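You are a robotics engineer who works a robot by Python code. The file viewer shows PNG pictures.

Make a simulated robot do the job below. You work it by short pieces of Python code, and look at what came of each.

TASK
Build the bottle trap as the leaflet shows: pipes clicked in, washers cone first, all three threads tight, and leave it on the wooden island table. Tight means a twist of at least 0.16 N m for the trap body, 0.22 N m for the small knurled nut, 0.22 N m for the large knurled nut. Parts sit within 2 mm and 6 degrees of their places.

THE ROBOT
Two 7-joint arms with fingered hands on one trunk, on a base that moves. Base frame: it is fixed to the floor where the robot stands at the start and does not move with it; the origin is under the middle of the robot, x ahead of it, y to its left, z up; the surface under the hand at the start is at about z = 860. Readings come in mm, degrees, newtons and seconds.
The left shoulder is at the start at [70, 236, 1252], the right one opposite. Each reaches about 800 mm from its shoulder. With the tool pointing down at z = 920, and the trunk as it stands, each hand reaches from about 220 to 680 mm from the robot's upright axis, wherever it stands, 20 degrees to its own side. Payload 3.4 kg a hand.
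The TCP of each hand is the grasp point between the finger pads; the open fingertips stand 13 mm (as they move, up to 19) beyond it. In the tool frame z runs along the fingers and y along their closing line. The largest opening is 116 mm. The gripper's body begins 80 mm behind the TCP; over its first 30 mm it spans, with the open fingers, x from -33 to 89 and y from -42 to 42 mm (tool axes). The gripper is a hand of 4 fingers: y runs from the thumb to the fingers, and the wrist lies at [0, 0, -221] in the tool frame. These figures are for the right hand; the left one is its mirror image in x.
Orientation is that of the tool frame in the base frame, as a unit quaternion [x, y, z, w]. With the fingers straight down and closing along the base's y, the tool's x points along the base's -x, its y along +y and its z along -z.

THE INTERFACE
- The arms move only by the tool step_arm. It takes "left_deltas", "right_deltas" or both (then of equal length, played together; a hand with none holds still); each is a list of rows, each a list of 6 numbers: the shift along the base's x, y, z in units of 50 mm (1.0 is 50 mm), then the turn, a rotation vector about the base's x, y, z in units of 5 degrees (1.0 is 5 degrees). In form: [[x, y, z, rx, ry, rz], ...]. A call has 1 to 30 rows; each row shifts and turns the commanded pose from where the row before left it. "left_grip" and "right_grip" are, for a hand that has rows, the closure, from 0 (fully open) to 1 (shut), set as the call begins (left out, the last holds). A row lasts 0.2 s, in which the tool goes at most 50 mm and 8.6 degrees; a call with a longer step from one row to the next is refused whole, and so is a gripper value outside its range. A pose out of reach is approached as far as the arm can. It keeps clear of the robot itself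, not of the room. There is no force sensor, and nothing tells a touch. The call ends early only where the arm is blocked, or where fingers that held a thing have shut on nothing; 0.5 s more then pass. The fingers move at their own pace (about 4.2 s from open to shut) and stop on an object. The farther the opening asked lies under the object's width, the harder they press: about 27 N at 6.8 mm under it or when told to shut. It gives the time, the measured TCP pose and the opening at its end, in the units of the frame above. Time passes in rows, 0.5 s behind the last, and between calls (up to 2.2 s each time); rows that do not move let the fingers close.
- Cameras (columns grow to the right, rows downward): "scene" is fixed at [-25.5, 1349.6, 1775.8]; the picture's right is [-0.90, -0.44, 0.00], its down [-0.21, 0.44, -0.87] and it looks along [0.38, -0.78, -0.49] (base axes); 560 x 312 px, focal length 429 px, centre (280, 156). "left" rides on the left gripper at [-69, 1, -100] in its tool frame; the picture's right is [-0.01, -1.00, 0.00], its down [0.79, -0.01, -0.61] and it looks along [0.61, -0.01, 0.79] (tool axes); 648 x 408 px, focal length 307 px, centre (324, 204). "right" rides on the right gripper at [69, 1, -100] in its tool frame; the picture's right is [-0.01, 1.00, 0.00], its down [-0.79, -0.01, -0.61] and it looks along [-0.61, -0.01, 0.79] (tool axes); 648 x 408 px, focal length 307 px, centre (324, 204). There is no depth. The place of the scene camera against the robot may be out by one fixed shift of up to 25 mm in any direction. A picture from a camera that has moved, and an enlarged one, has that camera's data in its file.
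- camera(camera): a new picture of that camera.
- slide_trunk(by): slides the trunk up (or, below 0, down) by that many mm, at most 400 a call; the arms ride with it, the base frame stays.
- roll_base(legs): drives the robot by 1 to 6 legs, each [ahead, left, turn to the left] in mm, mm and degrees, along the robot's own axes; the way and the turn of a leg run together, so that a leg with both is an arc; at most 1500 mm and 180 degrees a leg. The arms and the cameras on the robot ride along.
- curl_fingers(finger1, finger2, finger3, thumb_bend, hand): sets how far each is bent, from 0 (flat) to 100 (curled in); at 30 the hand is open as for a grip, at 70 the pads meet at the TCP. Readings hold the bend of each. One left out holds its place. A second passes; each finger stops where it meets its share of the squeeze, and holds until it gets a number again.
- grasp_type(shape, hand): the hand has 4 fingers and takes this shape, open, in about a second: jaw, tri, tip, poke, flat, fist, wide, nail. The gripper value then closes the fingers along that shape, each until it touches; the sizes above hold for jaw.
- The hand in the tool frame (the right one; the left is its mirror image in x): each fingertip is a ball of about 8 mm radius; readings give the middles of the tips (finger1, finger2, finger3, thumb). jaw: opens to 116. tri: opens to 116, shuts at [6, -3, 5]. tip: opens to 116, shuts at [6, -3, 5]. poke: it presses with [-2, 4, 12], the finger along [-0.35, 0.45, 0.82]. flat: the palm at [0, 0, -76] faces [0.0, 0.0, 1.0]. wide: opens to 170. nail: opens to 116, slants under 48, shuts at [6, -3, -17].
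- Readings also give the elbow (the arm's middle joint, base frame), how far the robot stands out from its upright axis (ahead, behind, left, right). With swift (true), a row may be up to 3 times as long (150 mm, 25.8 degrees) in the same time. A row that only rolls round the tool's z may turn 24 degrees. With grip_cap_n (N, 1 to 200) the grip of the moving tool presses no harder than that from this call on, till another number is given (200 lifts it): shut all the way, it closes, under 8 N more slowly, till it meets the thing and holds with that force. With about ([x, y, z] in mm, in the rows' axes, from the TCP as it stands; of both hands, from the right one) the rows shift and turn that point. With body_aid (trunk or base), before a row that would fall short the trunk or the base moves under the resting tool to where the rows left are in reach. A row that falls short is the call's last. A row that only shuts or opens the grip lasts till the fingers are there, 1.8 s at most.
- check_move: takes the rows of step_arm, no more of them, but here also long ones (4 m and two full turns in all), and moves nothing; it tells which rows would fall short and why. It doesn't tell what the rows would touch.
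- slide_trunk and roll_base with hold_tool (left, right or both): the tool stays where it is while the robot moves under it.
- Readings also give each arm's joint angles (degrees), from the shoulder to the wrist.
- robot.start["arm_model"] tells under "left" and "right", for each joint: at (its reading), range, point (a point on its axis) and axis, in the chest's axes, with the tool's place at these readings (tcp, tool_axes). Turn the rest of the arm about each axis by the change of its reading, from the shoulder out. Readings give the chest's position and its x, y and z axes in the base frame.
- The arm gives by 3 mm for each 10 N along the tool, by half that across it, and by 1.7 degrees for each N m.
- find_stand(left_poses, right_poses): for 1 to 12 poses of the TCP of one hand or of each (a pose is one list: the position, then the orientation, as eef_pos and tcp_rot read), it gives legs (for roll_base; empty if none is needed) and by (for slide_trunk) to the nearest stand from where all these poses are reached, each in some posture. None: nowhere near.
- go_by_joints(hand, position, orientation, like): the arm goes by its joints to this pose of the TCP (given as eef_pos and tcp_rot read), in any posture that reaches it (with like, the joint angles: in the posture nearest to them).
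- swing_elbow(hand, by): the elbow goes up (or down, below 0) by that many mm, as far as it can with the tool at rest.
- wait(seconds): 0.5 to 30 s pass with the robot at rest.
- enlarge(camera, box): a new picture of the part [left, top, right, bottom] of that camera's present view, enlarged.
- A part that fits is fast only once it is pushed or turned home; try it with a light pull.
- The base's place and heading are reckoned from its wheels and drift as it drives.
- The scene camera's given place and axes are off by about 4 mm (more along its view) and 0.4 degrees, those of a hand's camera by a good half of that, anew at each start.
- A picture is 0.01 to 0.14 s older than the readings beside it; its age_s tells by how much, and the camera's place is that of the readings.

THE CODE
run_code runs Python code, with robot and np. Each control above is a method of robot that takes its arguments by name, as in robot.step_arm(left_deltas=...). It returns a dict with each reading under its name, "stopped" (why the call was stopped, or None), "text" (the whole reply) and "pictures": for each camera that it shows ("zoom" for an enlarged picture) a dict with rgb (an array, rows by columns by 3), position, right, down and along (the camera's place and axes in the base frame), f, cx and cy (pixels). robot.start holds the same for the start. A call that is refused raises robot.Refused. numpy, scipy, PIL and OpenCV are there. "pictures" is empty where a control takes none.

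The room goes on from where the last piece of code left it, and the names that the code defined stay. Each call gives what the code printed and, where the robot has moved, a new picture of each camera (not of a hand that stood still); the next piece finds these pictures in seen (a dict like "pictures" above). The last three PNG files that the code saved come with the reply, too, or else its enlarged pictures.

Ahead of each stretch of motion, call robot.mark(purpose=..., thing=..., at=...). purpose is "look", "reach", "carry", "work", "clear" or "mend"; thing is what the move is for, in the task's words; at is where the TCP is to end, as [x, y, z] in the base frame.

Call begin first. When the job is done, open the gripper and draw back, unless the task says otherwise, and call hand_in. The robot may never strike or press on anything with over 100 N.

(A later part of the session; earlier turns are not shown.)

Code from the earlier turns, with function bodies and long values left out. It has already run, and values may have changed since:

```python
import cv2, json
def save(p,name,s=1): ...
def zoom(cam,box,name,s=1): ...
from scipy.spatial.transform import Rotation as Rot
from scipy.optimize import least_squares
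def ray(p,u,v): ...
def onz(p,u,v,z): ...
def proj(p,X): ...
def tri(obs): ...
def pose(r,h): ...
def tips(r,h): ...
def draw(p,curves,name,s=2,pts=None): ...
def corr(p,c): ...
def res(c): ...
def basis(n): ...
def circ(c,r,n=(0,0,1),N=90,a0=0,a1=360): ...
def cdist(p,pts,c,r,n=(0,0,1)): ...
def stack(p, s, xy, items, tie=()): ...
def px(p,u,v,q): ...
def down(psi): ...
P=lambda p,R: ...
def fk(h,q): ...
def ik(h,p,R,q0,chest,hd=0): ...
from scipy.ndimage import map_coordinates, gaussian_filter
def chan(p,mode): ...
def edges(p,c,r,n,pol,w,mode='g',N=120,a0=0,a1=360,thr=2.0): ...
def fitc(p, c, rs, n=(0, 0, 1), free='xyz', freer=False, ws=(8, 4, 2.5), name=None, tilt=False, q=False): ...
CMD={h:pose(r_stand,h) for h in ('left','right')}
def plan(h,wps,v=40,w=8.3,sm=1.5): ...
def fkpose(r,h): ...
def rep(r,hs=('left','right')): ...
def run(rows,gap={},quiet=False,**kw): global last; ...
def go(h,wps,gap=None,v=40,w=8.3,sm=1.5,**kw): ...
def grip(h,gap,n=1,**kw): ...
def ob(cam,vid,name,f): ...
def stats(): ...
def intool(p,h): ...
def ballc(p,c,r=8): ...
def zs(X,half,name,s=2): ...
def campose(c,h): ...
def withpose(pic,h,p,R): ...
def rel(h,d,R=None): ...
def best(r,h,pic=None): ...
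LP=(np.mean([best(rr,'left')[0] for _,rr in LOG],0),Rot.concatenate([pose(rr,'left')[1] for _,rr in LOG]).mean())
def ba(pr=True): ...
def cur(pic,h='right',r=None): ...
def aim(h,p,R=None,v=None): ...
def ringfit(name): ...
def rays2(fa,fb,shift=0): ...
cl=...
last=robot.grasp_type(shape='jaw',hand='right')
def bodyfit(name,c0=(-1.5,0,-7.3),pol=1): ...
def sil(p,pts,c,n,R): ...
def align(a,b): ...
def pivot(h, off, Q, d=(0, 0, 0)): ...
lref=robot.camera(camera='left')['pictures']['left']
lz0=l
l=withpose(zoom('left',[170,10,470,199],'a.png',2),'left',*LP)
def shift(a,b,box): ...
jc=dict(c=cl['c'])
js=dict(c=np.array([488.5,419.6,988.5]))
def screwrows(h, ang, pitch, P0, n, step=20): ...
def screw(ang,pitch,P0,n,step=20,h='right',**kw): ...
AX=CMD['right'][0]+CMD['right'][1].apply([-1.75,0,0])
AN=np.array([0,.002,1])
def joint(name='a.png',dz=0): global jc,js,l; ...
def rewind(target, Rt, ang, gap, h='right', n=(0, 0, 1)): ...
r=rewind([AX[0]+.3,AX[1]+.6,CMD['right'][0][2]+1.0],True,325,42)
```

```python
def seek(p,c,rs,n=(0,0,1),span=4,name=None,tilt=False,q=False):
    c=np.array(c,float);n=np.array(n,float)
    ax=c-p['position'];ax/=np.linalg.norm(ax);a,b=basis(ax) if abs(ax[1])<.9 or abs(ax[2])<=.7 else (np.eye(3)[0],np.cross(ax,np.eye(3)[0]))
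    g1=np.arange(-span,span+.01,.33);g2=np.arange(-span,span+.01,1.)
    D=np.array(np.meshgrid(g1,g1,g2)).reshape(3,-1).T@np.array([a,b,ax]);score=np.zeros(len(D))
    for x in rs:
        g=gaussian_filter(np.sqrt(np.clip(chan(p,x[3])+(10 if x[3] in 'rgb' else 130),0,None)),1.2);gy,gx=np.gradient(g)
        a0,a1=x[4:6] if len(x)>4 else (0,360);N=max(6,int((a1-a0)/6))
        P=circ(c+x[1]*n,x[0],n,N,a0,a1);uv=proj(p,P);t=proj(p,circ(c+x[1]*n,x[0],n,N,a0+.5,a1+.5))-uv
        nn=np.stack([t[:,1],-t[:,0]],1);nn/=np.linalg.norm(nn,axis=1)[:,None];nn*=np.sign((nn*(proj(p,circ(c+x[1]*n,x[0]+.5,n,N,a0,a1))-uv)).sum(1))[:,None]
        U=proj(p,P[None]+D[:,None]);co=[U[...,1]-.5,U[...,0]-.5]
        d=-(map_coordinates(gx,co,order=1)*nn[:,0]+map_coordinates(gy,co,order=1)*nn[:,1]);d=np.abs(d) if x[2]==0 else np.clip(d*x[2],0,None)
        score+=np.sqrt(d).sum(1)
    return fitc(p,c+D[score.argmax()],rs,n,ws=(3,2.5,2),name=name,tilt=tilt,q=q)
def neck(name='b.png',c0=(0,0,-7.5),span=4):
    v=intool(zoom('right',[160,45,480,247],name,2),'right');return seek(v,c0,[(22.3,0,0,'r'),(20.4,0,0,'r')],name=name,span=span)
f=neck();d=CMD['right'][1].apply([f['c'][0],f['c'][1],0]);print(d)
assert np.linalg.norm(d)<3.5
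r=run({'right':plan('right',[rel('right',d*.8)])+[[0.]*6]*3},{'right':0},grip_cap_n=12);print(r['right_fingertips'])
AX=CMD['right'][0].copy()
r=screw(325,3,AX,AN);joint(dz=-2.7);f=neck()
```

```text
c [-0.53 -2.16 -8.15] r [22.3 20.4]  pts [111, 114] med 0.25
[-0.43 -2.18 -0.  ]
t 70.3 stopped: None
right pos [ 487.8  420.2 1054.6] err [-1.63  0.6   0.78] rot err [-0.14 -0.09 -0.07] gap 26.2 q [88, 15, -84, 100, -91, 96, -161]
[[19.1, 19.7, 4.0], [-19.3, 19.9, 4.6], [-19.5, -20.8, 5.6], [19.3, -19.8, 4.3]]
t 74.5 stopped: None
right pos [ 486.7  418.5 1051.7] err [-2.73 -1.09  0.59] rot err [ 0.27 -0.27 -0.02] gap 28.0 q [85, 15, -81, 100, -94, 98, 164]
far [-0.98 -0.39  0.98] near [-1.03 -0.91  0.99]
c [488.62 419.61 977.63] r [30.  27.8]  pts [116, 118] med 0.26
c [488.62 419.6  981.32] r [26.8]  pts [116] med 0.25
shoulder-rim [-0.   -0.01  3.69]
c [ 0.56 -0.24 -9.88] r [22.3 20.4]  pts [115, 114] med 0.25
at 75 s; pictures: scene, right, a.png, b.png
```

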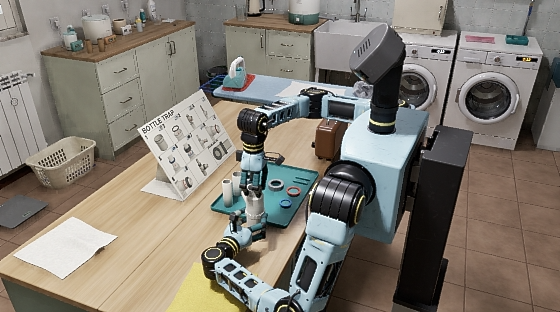

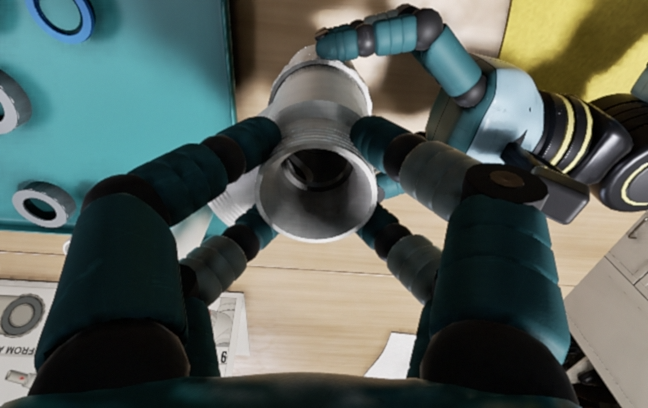

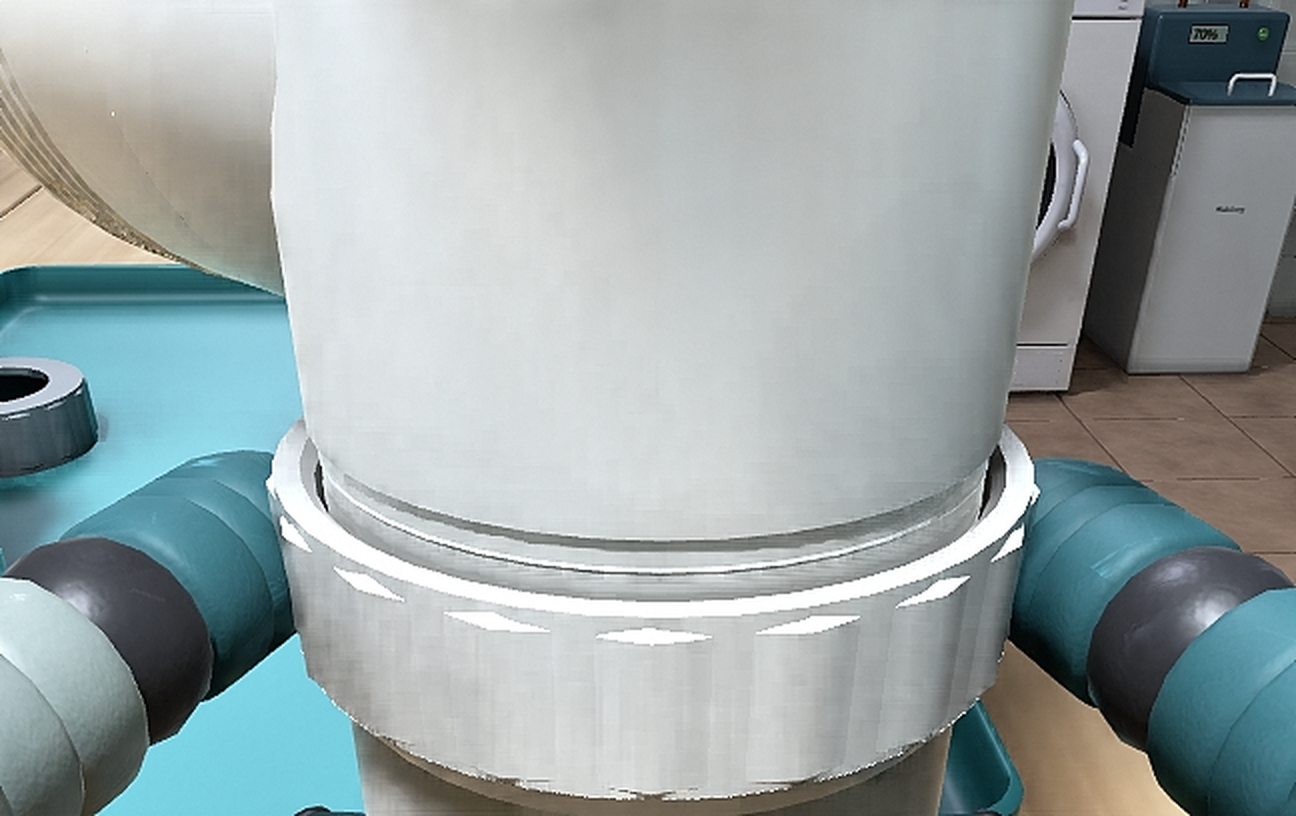

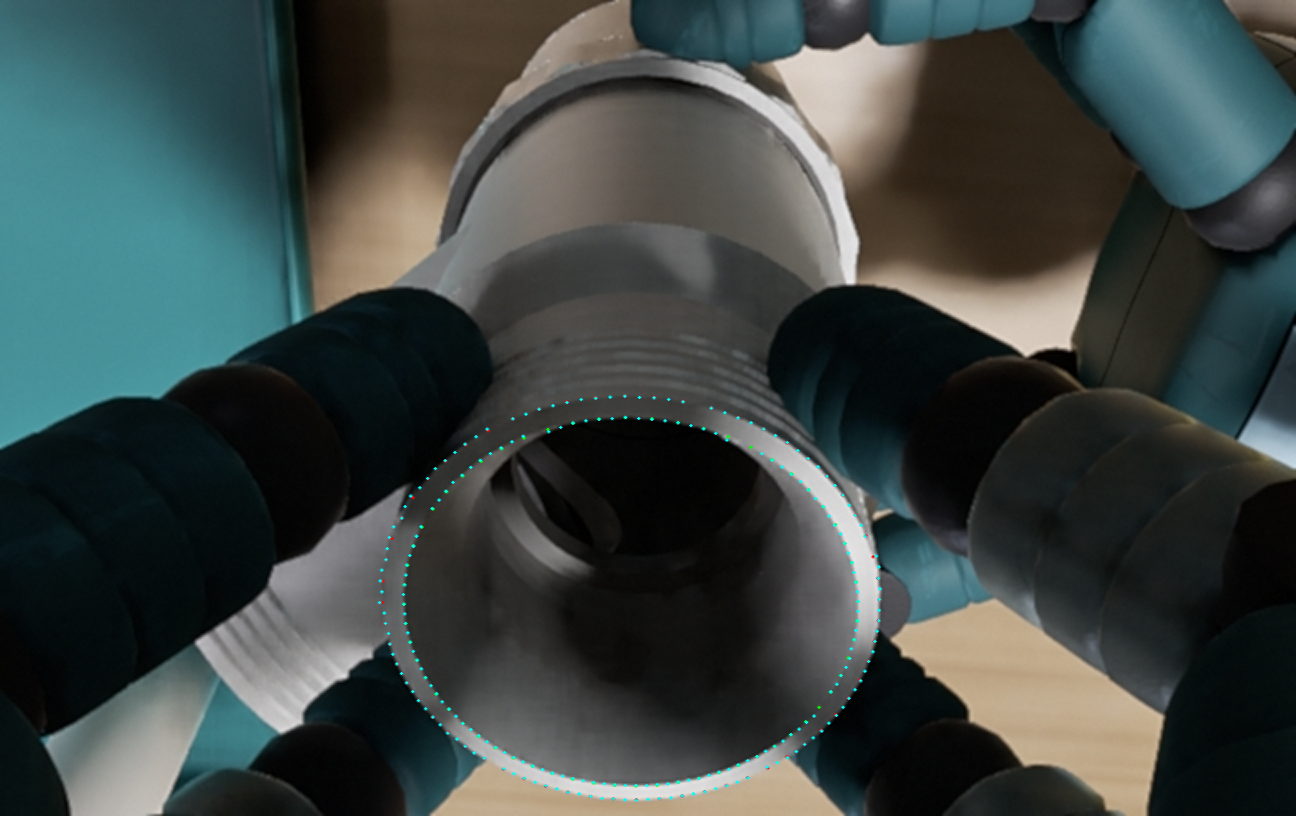

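```python
r=rewind(CMD['right'][0],None,325,42);joint()
r=run({'right':[[0.]*6]*5+screwrows('right',230,3,CMD['right'][0],AN)},{'right':0});joint(dz=-1.9);f=neck()
```

```text
t 79.6 stopped: None
right pos [ 486.5  418.9 1052.1] err [-2.93 -0.69  0.99] rot err [-0.29 -0.24  0.04] gap 43.3 q [88, 15, -84, 100, -91, 96, -161]
far [-0.03 -0.14  0.99] near [-0.4  -0.4   0.97]
c [488.6  419.61 977.56] r [30.  27.8]  pts [117, 117] med 0.26
c [488.64 419.6  981.26] r [26.8]  pts [113] med 0.24
shoulder-rim [ 0.04 -0.01  3.7 ]
t 84.6 stopped: None
right pos [ 488.2  419.7 1049.1] err [-1.23  0.11 -0.1 ] rot err [ 0.16  0.01 -0.05] gap 28.9 q [86, 15, -82, 100, -92, 97, 69]
far [13.   24.    0.35] near [-5.71 26.36 -0.12]
c [488.92 419.61 977.94] r [30.  27.8]  pts [3, 72] med 0.52
c [487.67 419.6  978.33] r [26.8]  pts [1] med 0.0
shoulder-rim [-1.25 -0.01  0.38]
c [  0.73  -0.28 -10.02] r [22.3 20.4]  pts [112, 103] med 0.24
at 85 s; pictures: scene, right, left, a.png, b.png
```

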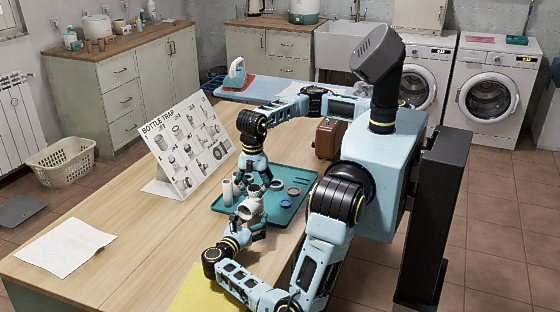

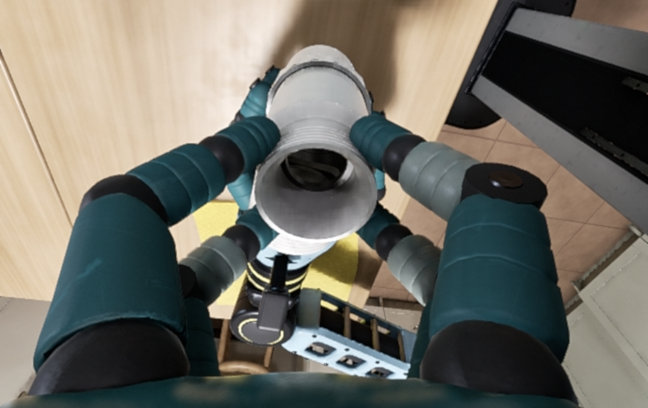

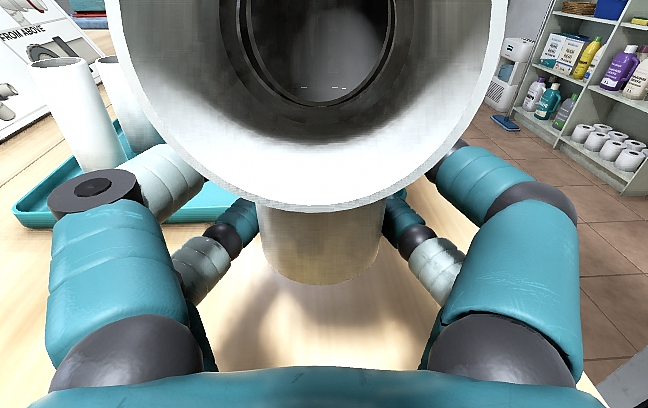

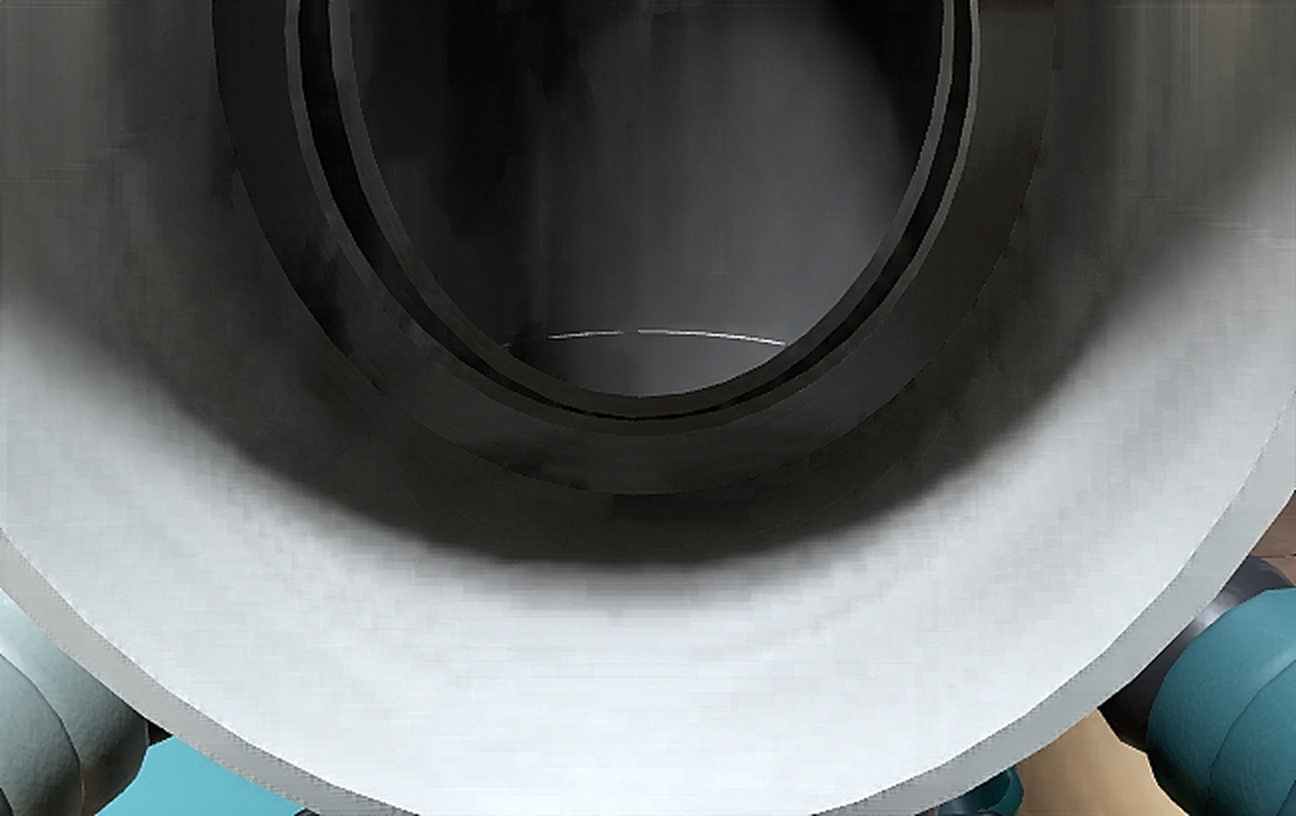

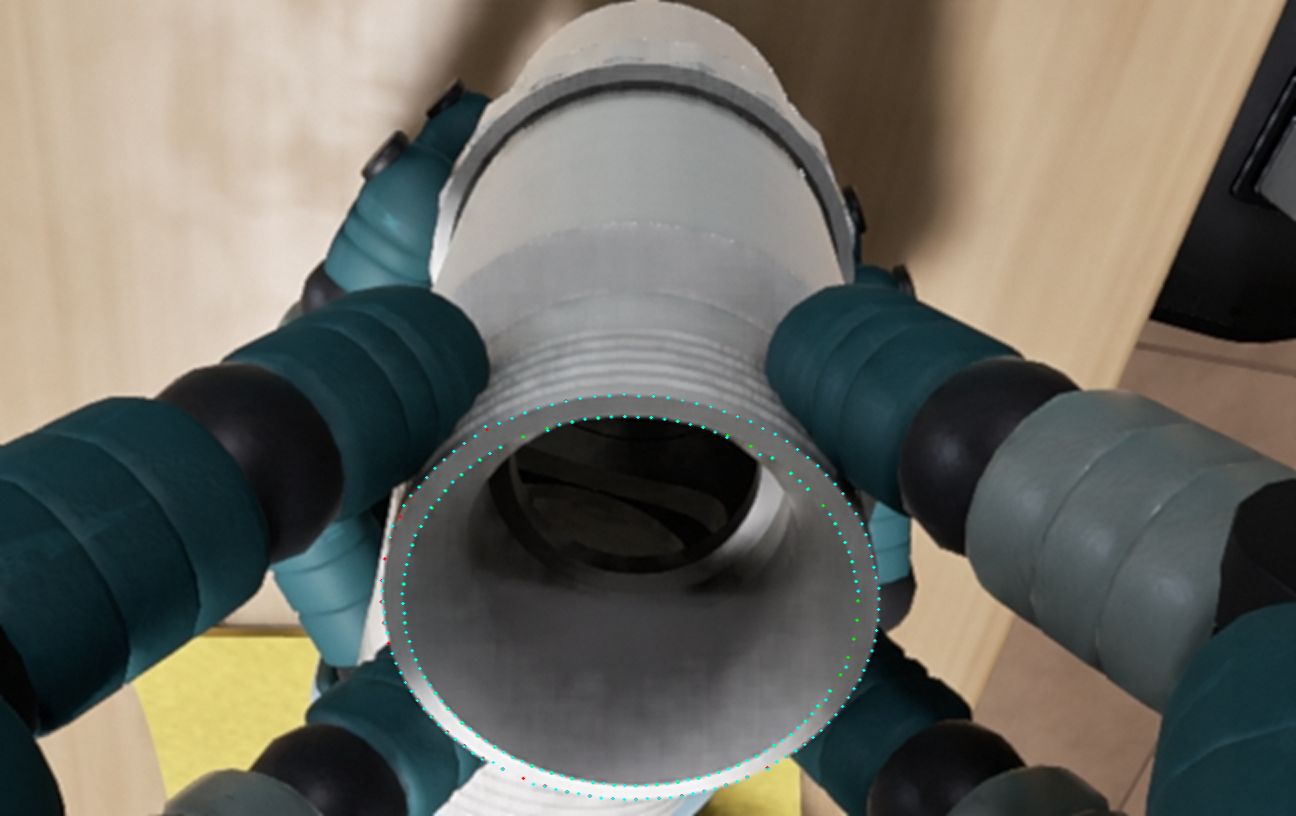

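```python
def twist(ref,pic,box=(545,5,640,150),Z=1800):
    A=cv2.cvtColor(ref['rgb'].astype(np.uint8),cv2.COLOR_RGB2GRAY);B=cv2.cvtColor(pic['rgb'].astype(np.uint8),cv2.COLOR_RGB2GRAY)
    sl=(slice(box[1],box[3]),slice(box[0],box[2]));B=np.clip((B-B[sl].mean())/B[sl].std()*A[sl].std()+A[sl].mean(),0,255).astype(np.uint8)
    m=np.zeros_like(A);m[sl]=255;p0=cv2.goodFeaturesToTrack(A,80,.03,4,mask=m);p1,st,_=cv2.calcOpticalFlowPyrLK(A,B,p0,None,winSize=(15,15),maxLevel=2)
    p0=p0[st[:,0]>0,0];p1=p1[st[:,0]>0,0];d0=np.array([ray(ref,*q)[1] for q in p0]);d1=np.array([ray(ref,*q)[1] for q in p1])
    yaw=np.degrees(np.median(np.arctan2(d0[:,1],d0[:,0])-np.arctan2(d1[:,1],d1[:,0])));el=np.degrees(np.median(np.arcsin(d0[:,2])-np.arcsin(d1[:,2])))
    print('yaw %.3f deg = %.3f Nm clockwise; elev %.3f'%(yaw,-yaw/1.7,el));return -yaw/1.7
def Lpic(): return robot.camera(camera='left')['pictures']['left']
lf=Lpic();twist(lref,lf)
lo=withpose(lf,'left',*LP)
def f(x):
    az,L,zc_,R,Ri,L2,R2,L3,R3,L4,R4=x;n=np.array([np.cos(np.radians(az)),np.sin(np.radians(az)),0]);o=np.array([488.6,419.6,zc_])
    return np.concatenate([cdist(lo,[(103,0),(122,90),(180,165),(310,212),(420,180),(480,110),(509,0)],o+L*n,R,n),cdist(l,np.array([(0,528),(200,715),(410,812),(930,812),(1150,665),(1295,490)])/2,o+L*n,Ri,n),
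      cdist(l,np.array([(213,10),(250,210),(380,390),(640,494),(900,395),(1030,200),(1055,10)])/2,o+L2*n,Ri,n),cdist(l,np.array([(286,10),(330,220),(450,370),(640,436),(830,372),(940,230),(979,10)])/2,o+L2*n,R2,n),
      cdist(l,np.array([(350,10),(385,200),(480,335),(640,396),(800,336),(900,200),(941,10)])/2,o+L3*n,R3,n),cdist(l,np.array([(330,10),(958,10)])/2,o+L3*n,R2,n),cdist(l,np.array([(299,10),(972,10),(640,421)])/2,o+L4*n,R2,n),[(R-26.5)*3,R4]])
so=least_squares(f,[88,58,1008,26.5,24.5,32,20.3,26,18,30,0]);print(so.x,np.abs(so.fun).max())
```

```text
yaw -0.051 deg = 0.030 Nm clockwise; elev 0.106
[  88.48   65.29 1006.34   22.6    20.46   30.87   16.54   25.68   15.44   29.36    0.  ] 15.047568767943943
at 85 s; pictures: none, as the robot has not moved
```

```python
l_out,lo_out=l,lo
for a in (45,25,25):
    r=screw(a,3,CMD['right'][0].copy(),AN,step=13,quiet=True);tq=twist(lref,Lpic());print(r['right_joint angles'][6],r['right_finger_gap'])
    if tq>.12: break
rep(r);jc=dict(c=np.array([488.6,419.61,977.6]));js=dict(c=np.array([488.6,419.6,978.8]))
joint();f=neck(c0=(0.5,0,-9.5))
```

```text
yaw -0.062 deg = 0.037 Nm clockwise; elev 0.040
113.3 28.6
yaw -0.073 deg = 0.043 Nm clockwise; elev -0.004
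138.5 28.1
yaw -0.072 deg = 0.042 Nm clockwise; elev -0.036
163.6 28.2
t 88.5 stopped: None
left pos [489.6 423.9 948.5] err [-0.4 -1.1  0.5] rot err [ 0.23  0.34 -0.34] gap 51.2 q [2, 21, -19, 91, 112, -71, -4]
right pos [ 487.9  419.4 1048.5] err [-1.53 -0.19  0.1 ] rot err [ 0.04 -0.13 -0.13] gap 28.2 q [83, 15, -80, 100, -95, 100, 164]
far [-0.87 -0.88  0.99] near [-2.27 -0.11  0.41]
c [488.65 419.61 977.79] r [30.  27.8]  pts [113, 119] med 0.25
c [488.69 419.6  978.78] r [26.8]  pts [115] med 0.24
shoulder-rim [ 0.04 -0.01  0.99]
c [ 0.6  -0.59 -9.68] r [22.3 20.4]  pts [112, 113] med 0.26
at 88 s; pictures: scene, right, left, a.png, b.png
```

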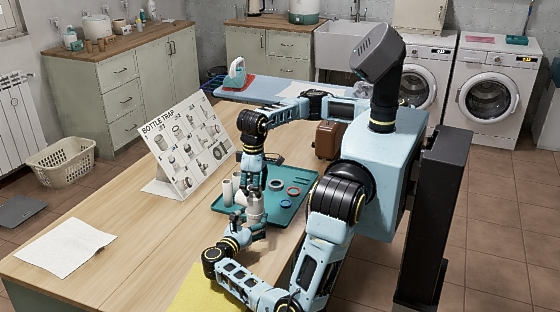

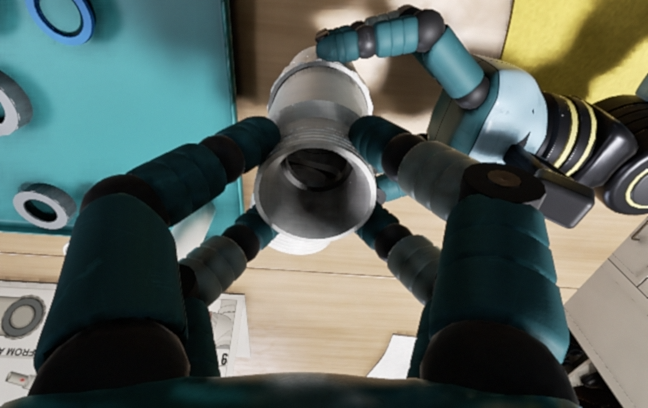

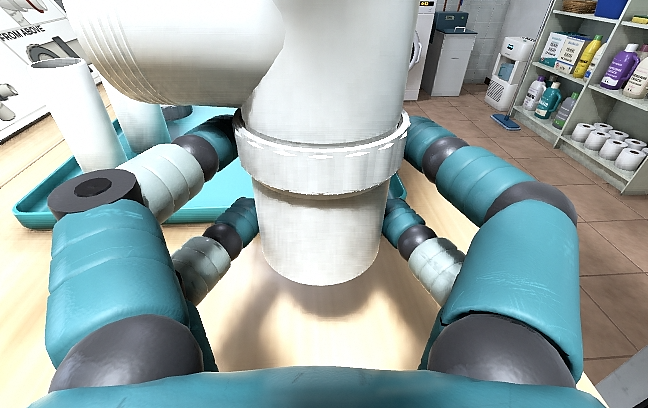

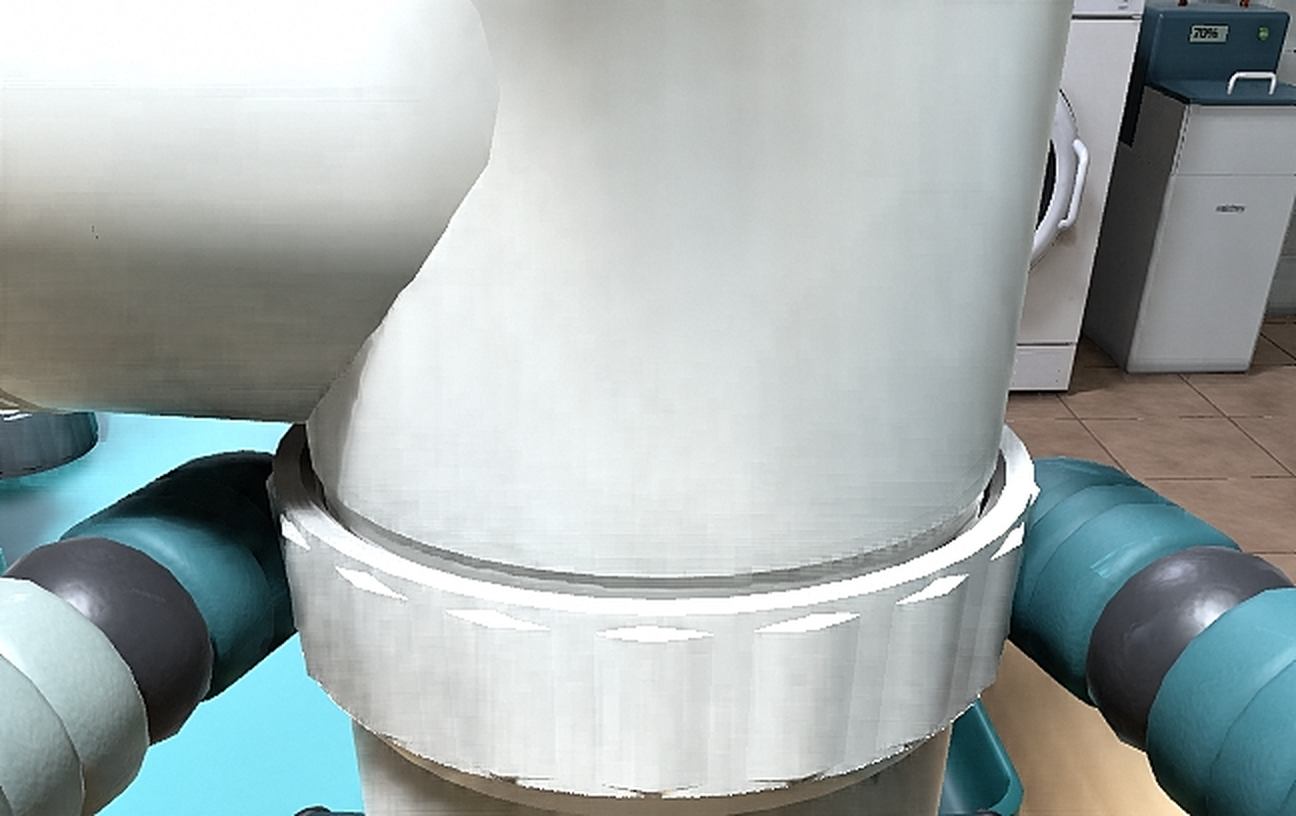

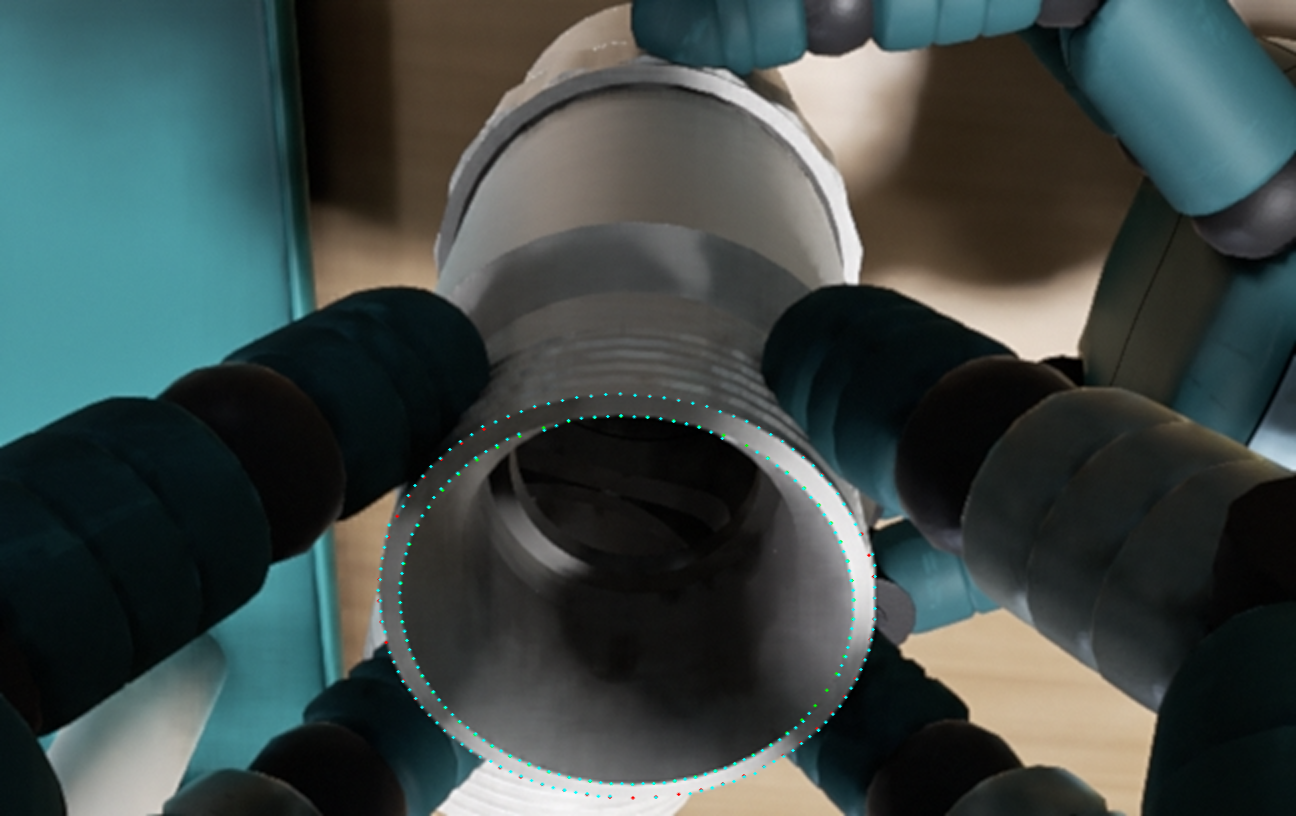

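```python
r=rewind(CMD['right'][0],None,250,42);lref=Lpic()
r=run({'right':[[0.]*6]*5+screwrows('right',45,3,CMD['right'][0],AN,13)},{'right':0});tq=twist(lref,Lpic());tot=45
while tq<.1 and tot<150:
    r=screw(20,3,CMD['right'][0].copy(),AN,step=10,quiet=True);tot+=20;tq=twist(lref,Lpic());print(tot,r['right_finger_gap'])
rep(r);joint(dz=-.7);f=neck(c0=(0.5,0,-9.5))
```

```text
t 92.7 stopped: None
right pos [ 488.2  418.8 1048.7] err [-1.23 -0.79  0.3 ] rot err [-0.12  0.17 -0.23] gap 42.1 q [87, 15, -84, 100, -92, 96, -86]
t 96.1 stopped: None
right pos [ 487.3  419.4 1048.2] err [-2.13 -0.19  0.17] rot err [-0.31  0.22  0.16] gap 27.4 q [87, 15, -84, 100, -92, 96, -41]
yaw -0.074 deg = 0.043 Nm clockwise; elev 0.056
yaw -0.058 deg = 0.034 Nm clockwise; elev 0.045
65 27.6
yaw -0.073 deg = 0.043 Nm clockwise; elev -0.003
85 27.0
yaw -0.370 deg = 0.217 Nm clockwise; elev 0.007
105 26.7
t 99.6 stopped: None
left pos [489.5 423.8 948.6] err [-0.5 -1.2  0.6] rot err [ 0.17  0.29 -0.4 ] gap 51.1 q [2, 21, -19, 91, 112, -72, -3]
right pos [ 487.7  419.9 1047.4] err [-1.73  0.32 -0.13] rot err [-0.2   0.09  0.29] gap 26.7 q [86, 15, -83, 100, -93, 97, 18]
far [-5.03 -0.98  0.99] near [-4.51  0.06  0.98]
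c [488.87 419.61 977.87] r [30.  27.8]  pts [117, 120] med 0.26
c [488.87 419.6  978.01] r [26.8]  pts [116] med 0.24
shoulder-rim [-0.   -0.01  0.15]
c [  1.98   0.59 -10.9 ] r [22.3 20.4]  pts [117, 105] med 0.48
at 100 s; pictures: scene, right, left, a.png, b.png
```

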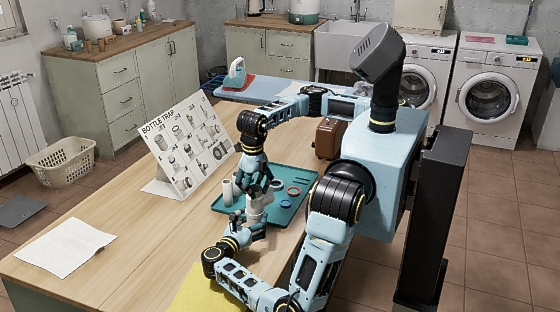

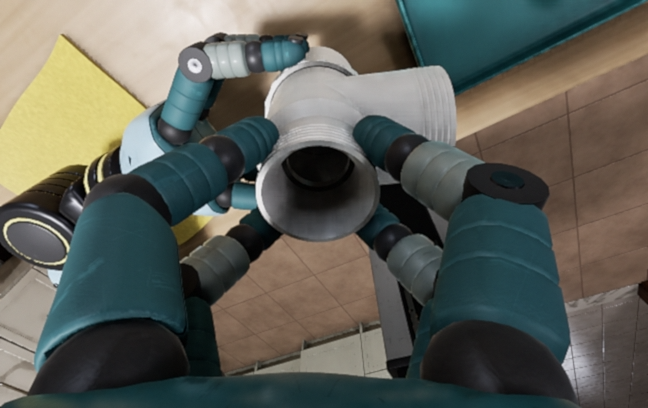

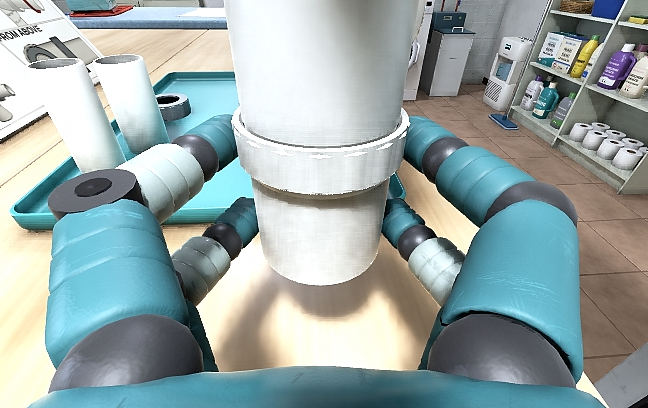

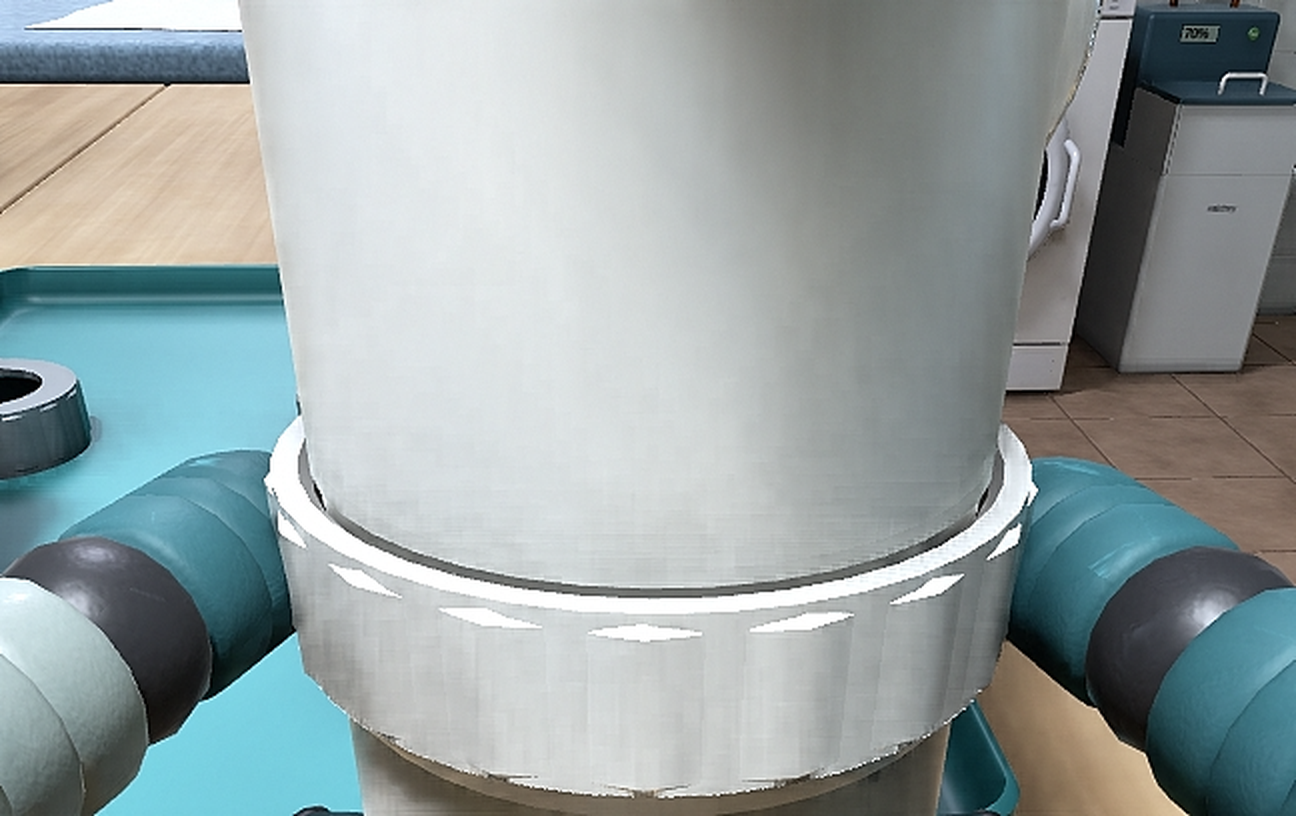

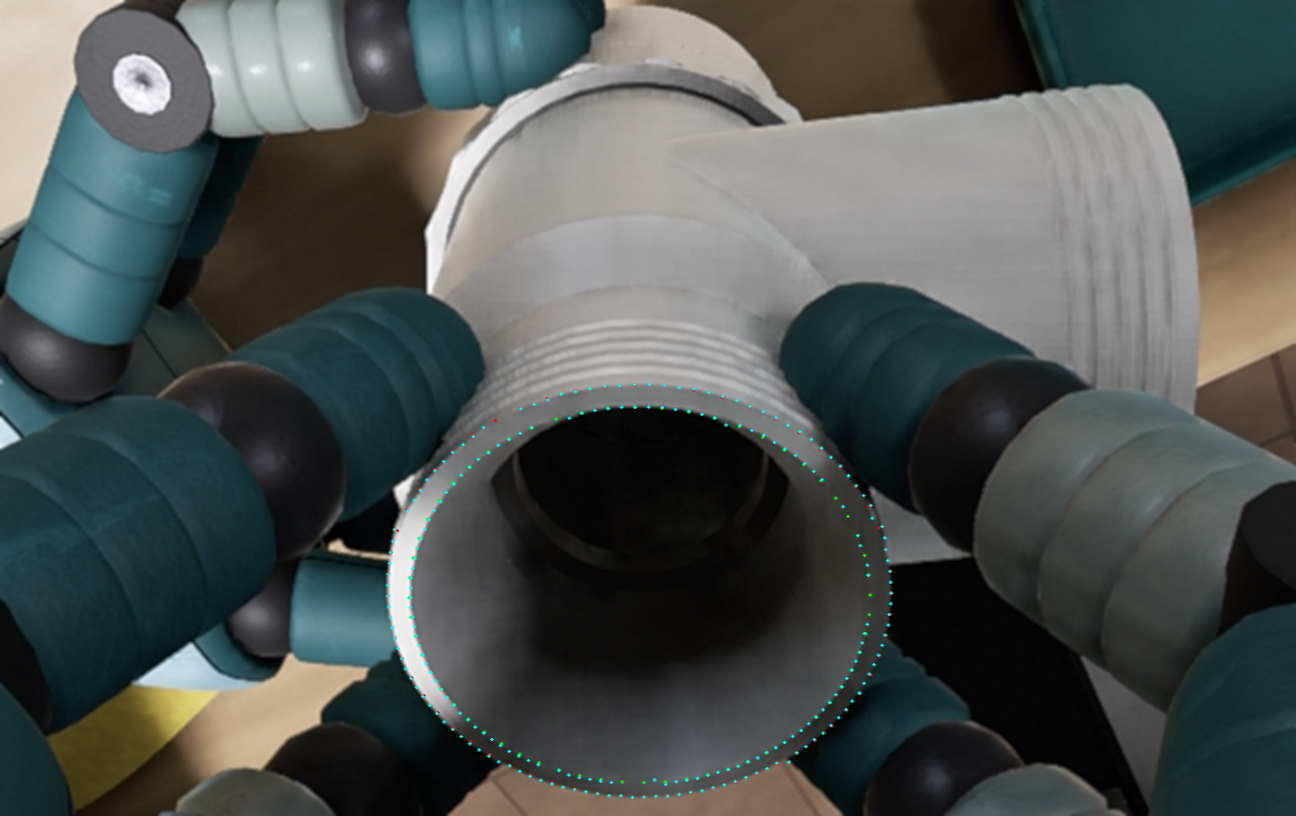

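```python
r=screw(9,3,CMD['right'][0].copy(),AN,step=4);tq=twist(lref,Lpic());joint();f=neck(c0=(1.5,0,-10.5))
```

```text
t 101.0 stopped: None
right pos [ 487.7  419.6 1047.5] err [-1.73  0.02  0.05] rot err [-0.03  0.19  0.53] gap 26.7 q [86, 15, -83, 100, -93, 97, 27]
yaw -0.511 deg = 0.301 Nm clockwise; elev -0.023
far [-6.97 -1.41  0.98] near [-5.72  0.29  0.97]
c [488.87 419.61 977.9 ] r [30.  27.8]  pts [117, 120] med 0.27
c [488.88 419.6  977.99] r [26.8]  pts [112] med 0.23
shoulder-rim [ 0.01 -0.01  0.09]
c [  1.76   0.33 -10.86] r [22.3 20.4]  pts [114, 113] med 0.49
at 101 s; pictures: scene, right, left, a.png, b.png
```

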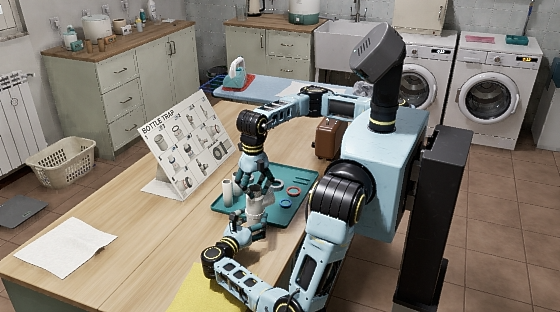

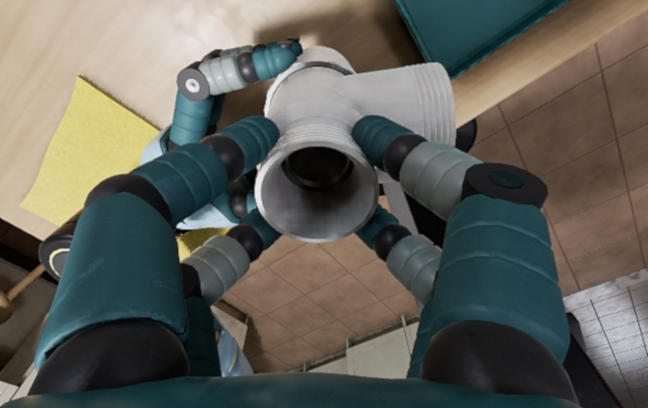

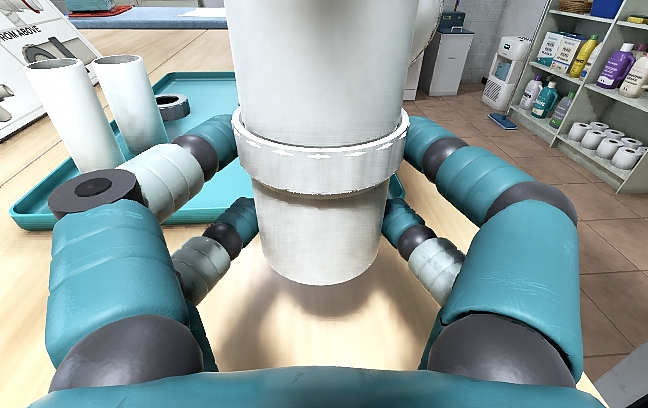

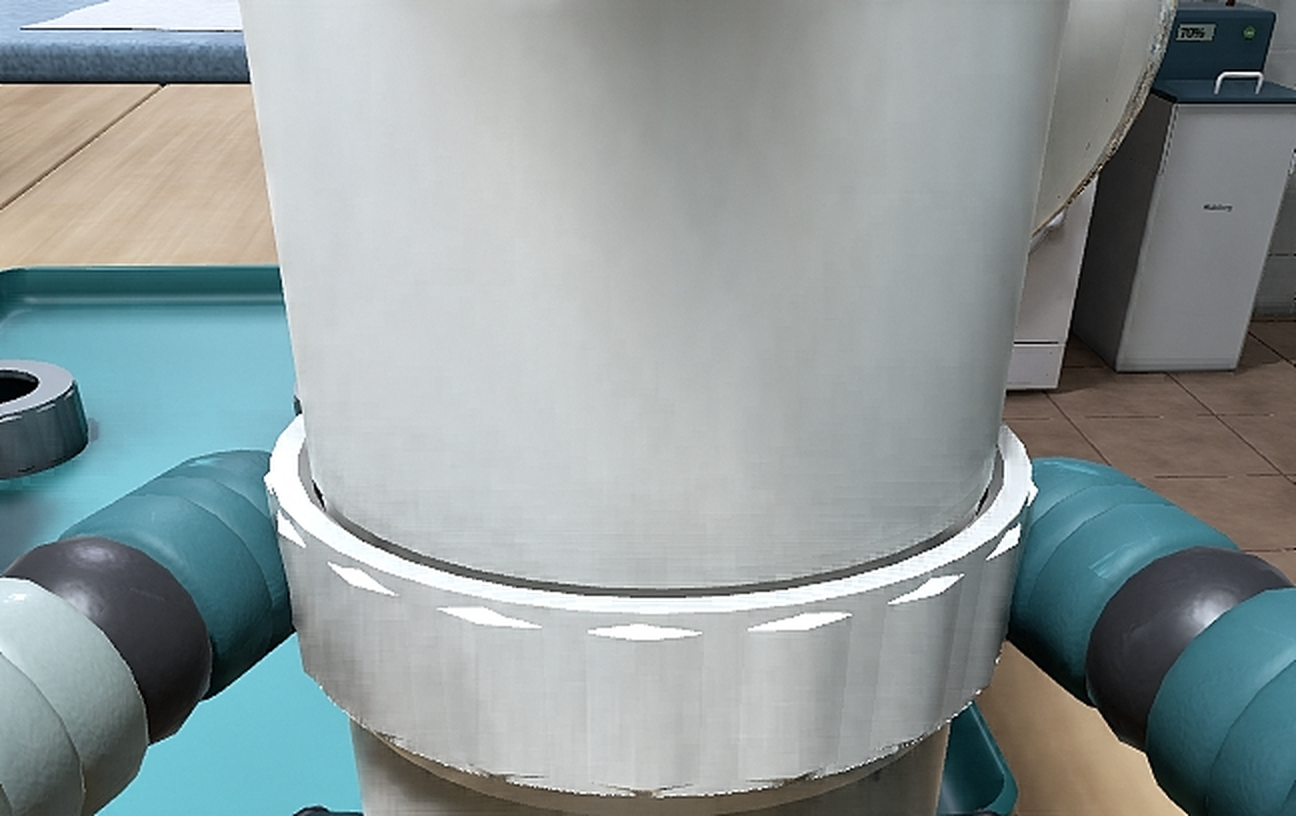

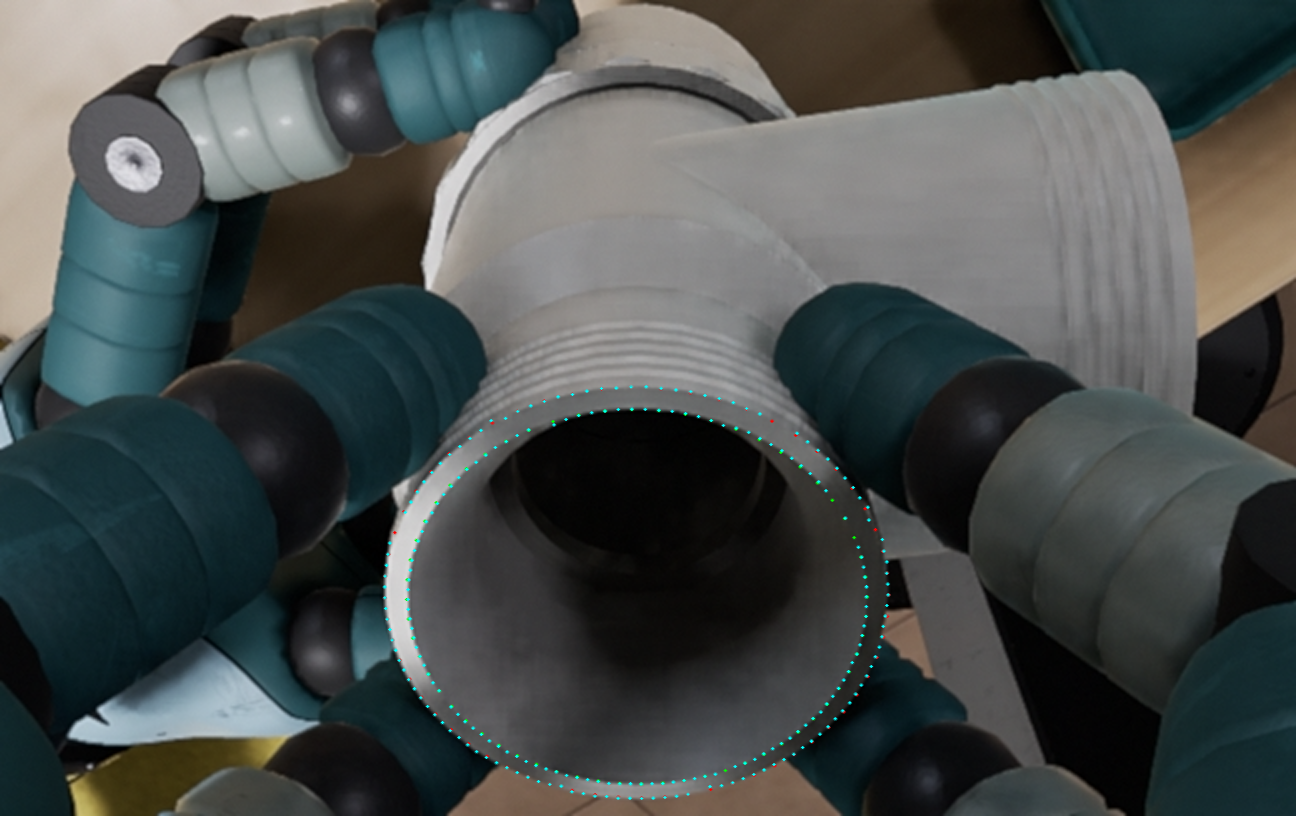

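```python
vt=f['p'];ctop=np.array([0.6,0.2,-9.3])
def g(x):
    n=np.array([np.cos(np.radians(x[0])),np.sin(np.radians(x[0])),0]);o=ctop+[0,0,x[2]]
    return np.concatenate([sil(vt,np.array([(800,116),(900,102),(1010,87),(890,558),(945,553)])/2,o,n,26.5),cdist(vt,np.array([(1125,72),(1160,112),(1185,200),(1196,300),(1195,400)])/2,o+x[1]*n,26.3,n)])
so=least_squares(g,[83,58,52]);print(so.x,np.abs(so.fun).max())
n=pose(last,'right')[1].apply([np.cos(np.radians(so.x[0])),np.sin(np.radians(so.x[0])),0]);az=np.degrees(np.arctan2(n[1],n[0]));print('outlet az',az)
assert -135<az<-110
robot.mark(purpose='carry',thing='trap body with cup',at=[488,420,991])
grip('right',0,grip_cap_n=18,quiet=True)
Rn=Rot.from_euler('z',-90-az+.5,degrees=True)*CMD['right'][1]
r=run({'right':[[0.]*6]*4+plan('right',[rel('right',[0.3,0,-4],Rn),rel('right',[0.3,0,-53],Rn)],v=14),'left':[[0.]*6]*4+plan('left',[rel('left',[0,0,1.5])])},{'left':74})
LP=(LP[0]+[0,0,1.5],LP[1])
l=withpose(zoom('left',[130,130,520,375],'a.png',2),'left',*LP);s=zs([489,420,920],26,'b.png')
```

```text
[82.51 57.52 51.75] 1.0791853795581963
outlet az -115.97757251991455
t 105.9 stopped: None
right pos [487.9 419.6 994.6] err [-1.83  0.02  0.15] rot err [-0.02  0.2  -0.28] gap 26.9 q [82, 15, -88, 100, -98, 91, 1]
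left pos [487.2 423.9 949.9] err [-2.8 -1.1  0.4] rot err [ 0.06  0.17 -0.17] gap 73.4 q [2, 22, -19, 92, 112, -71, -3]
at 106 s; pictures: scene, right, left, a.png, b.png
```

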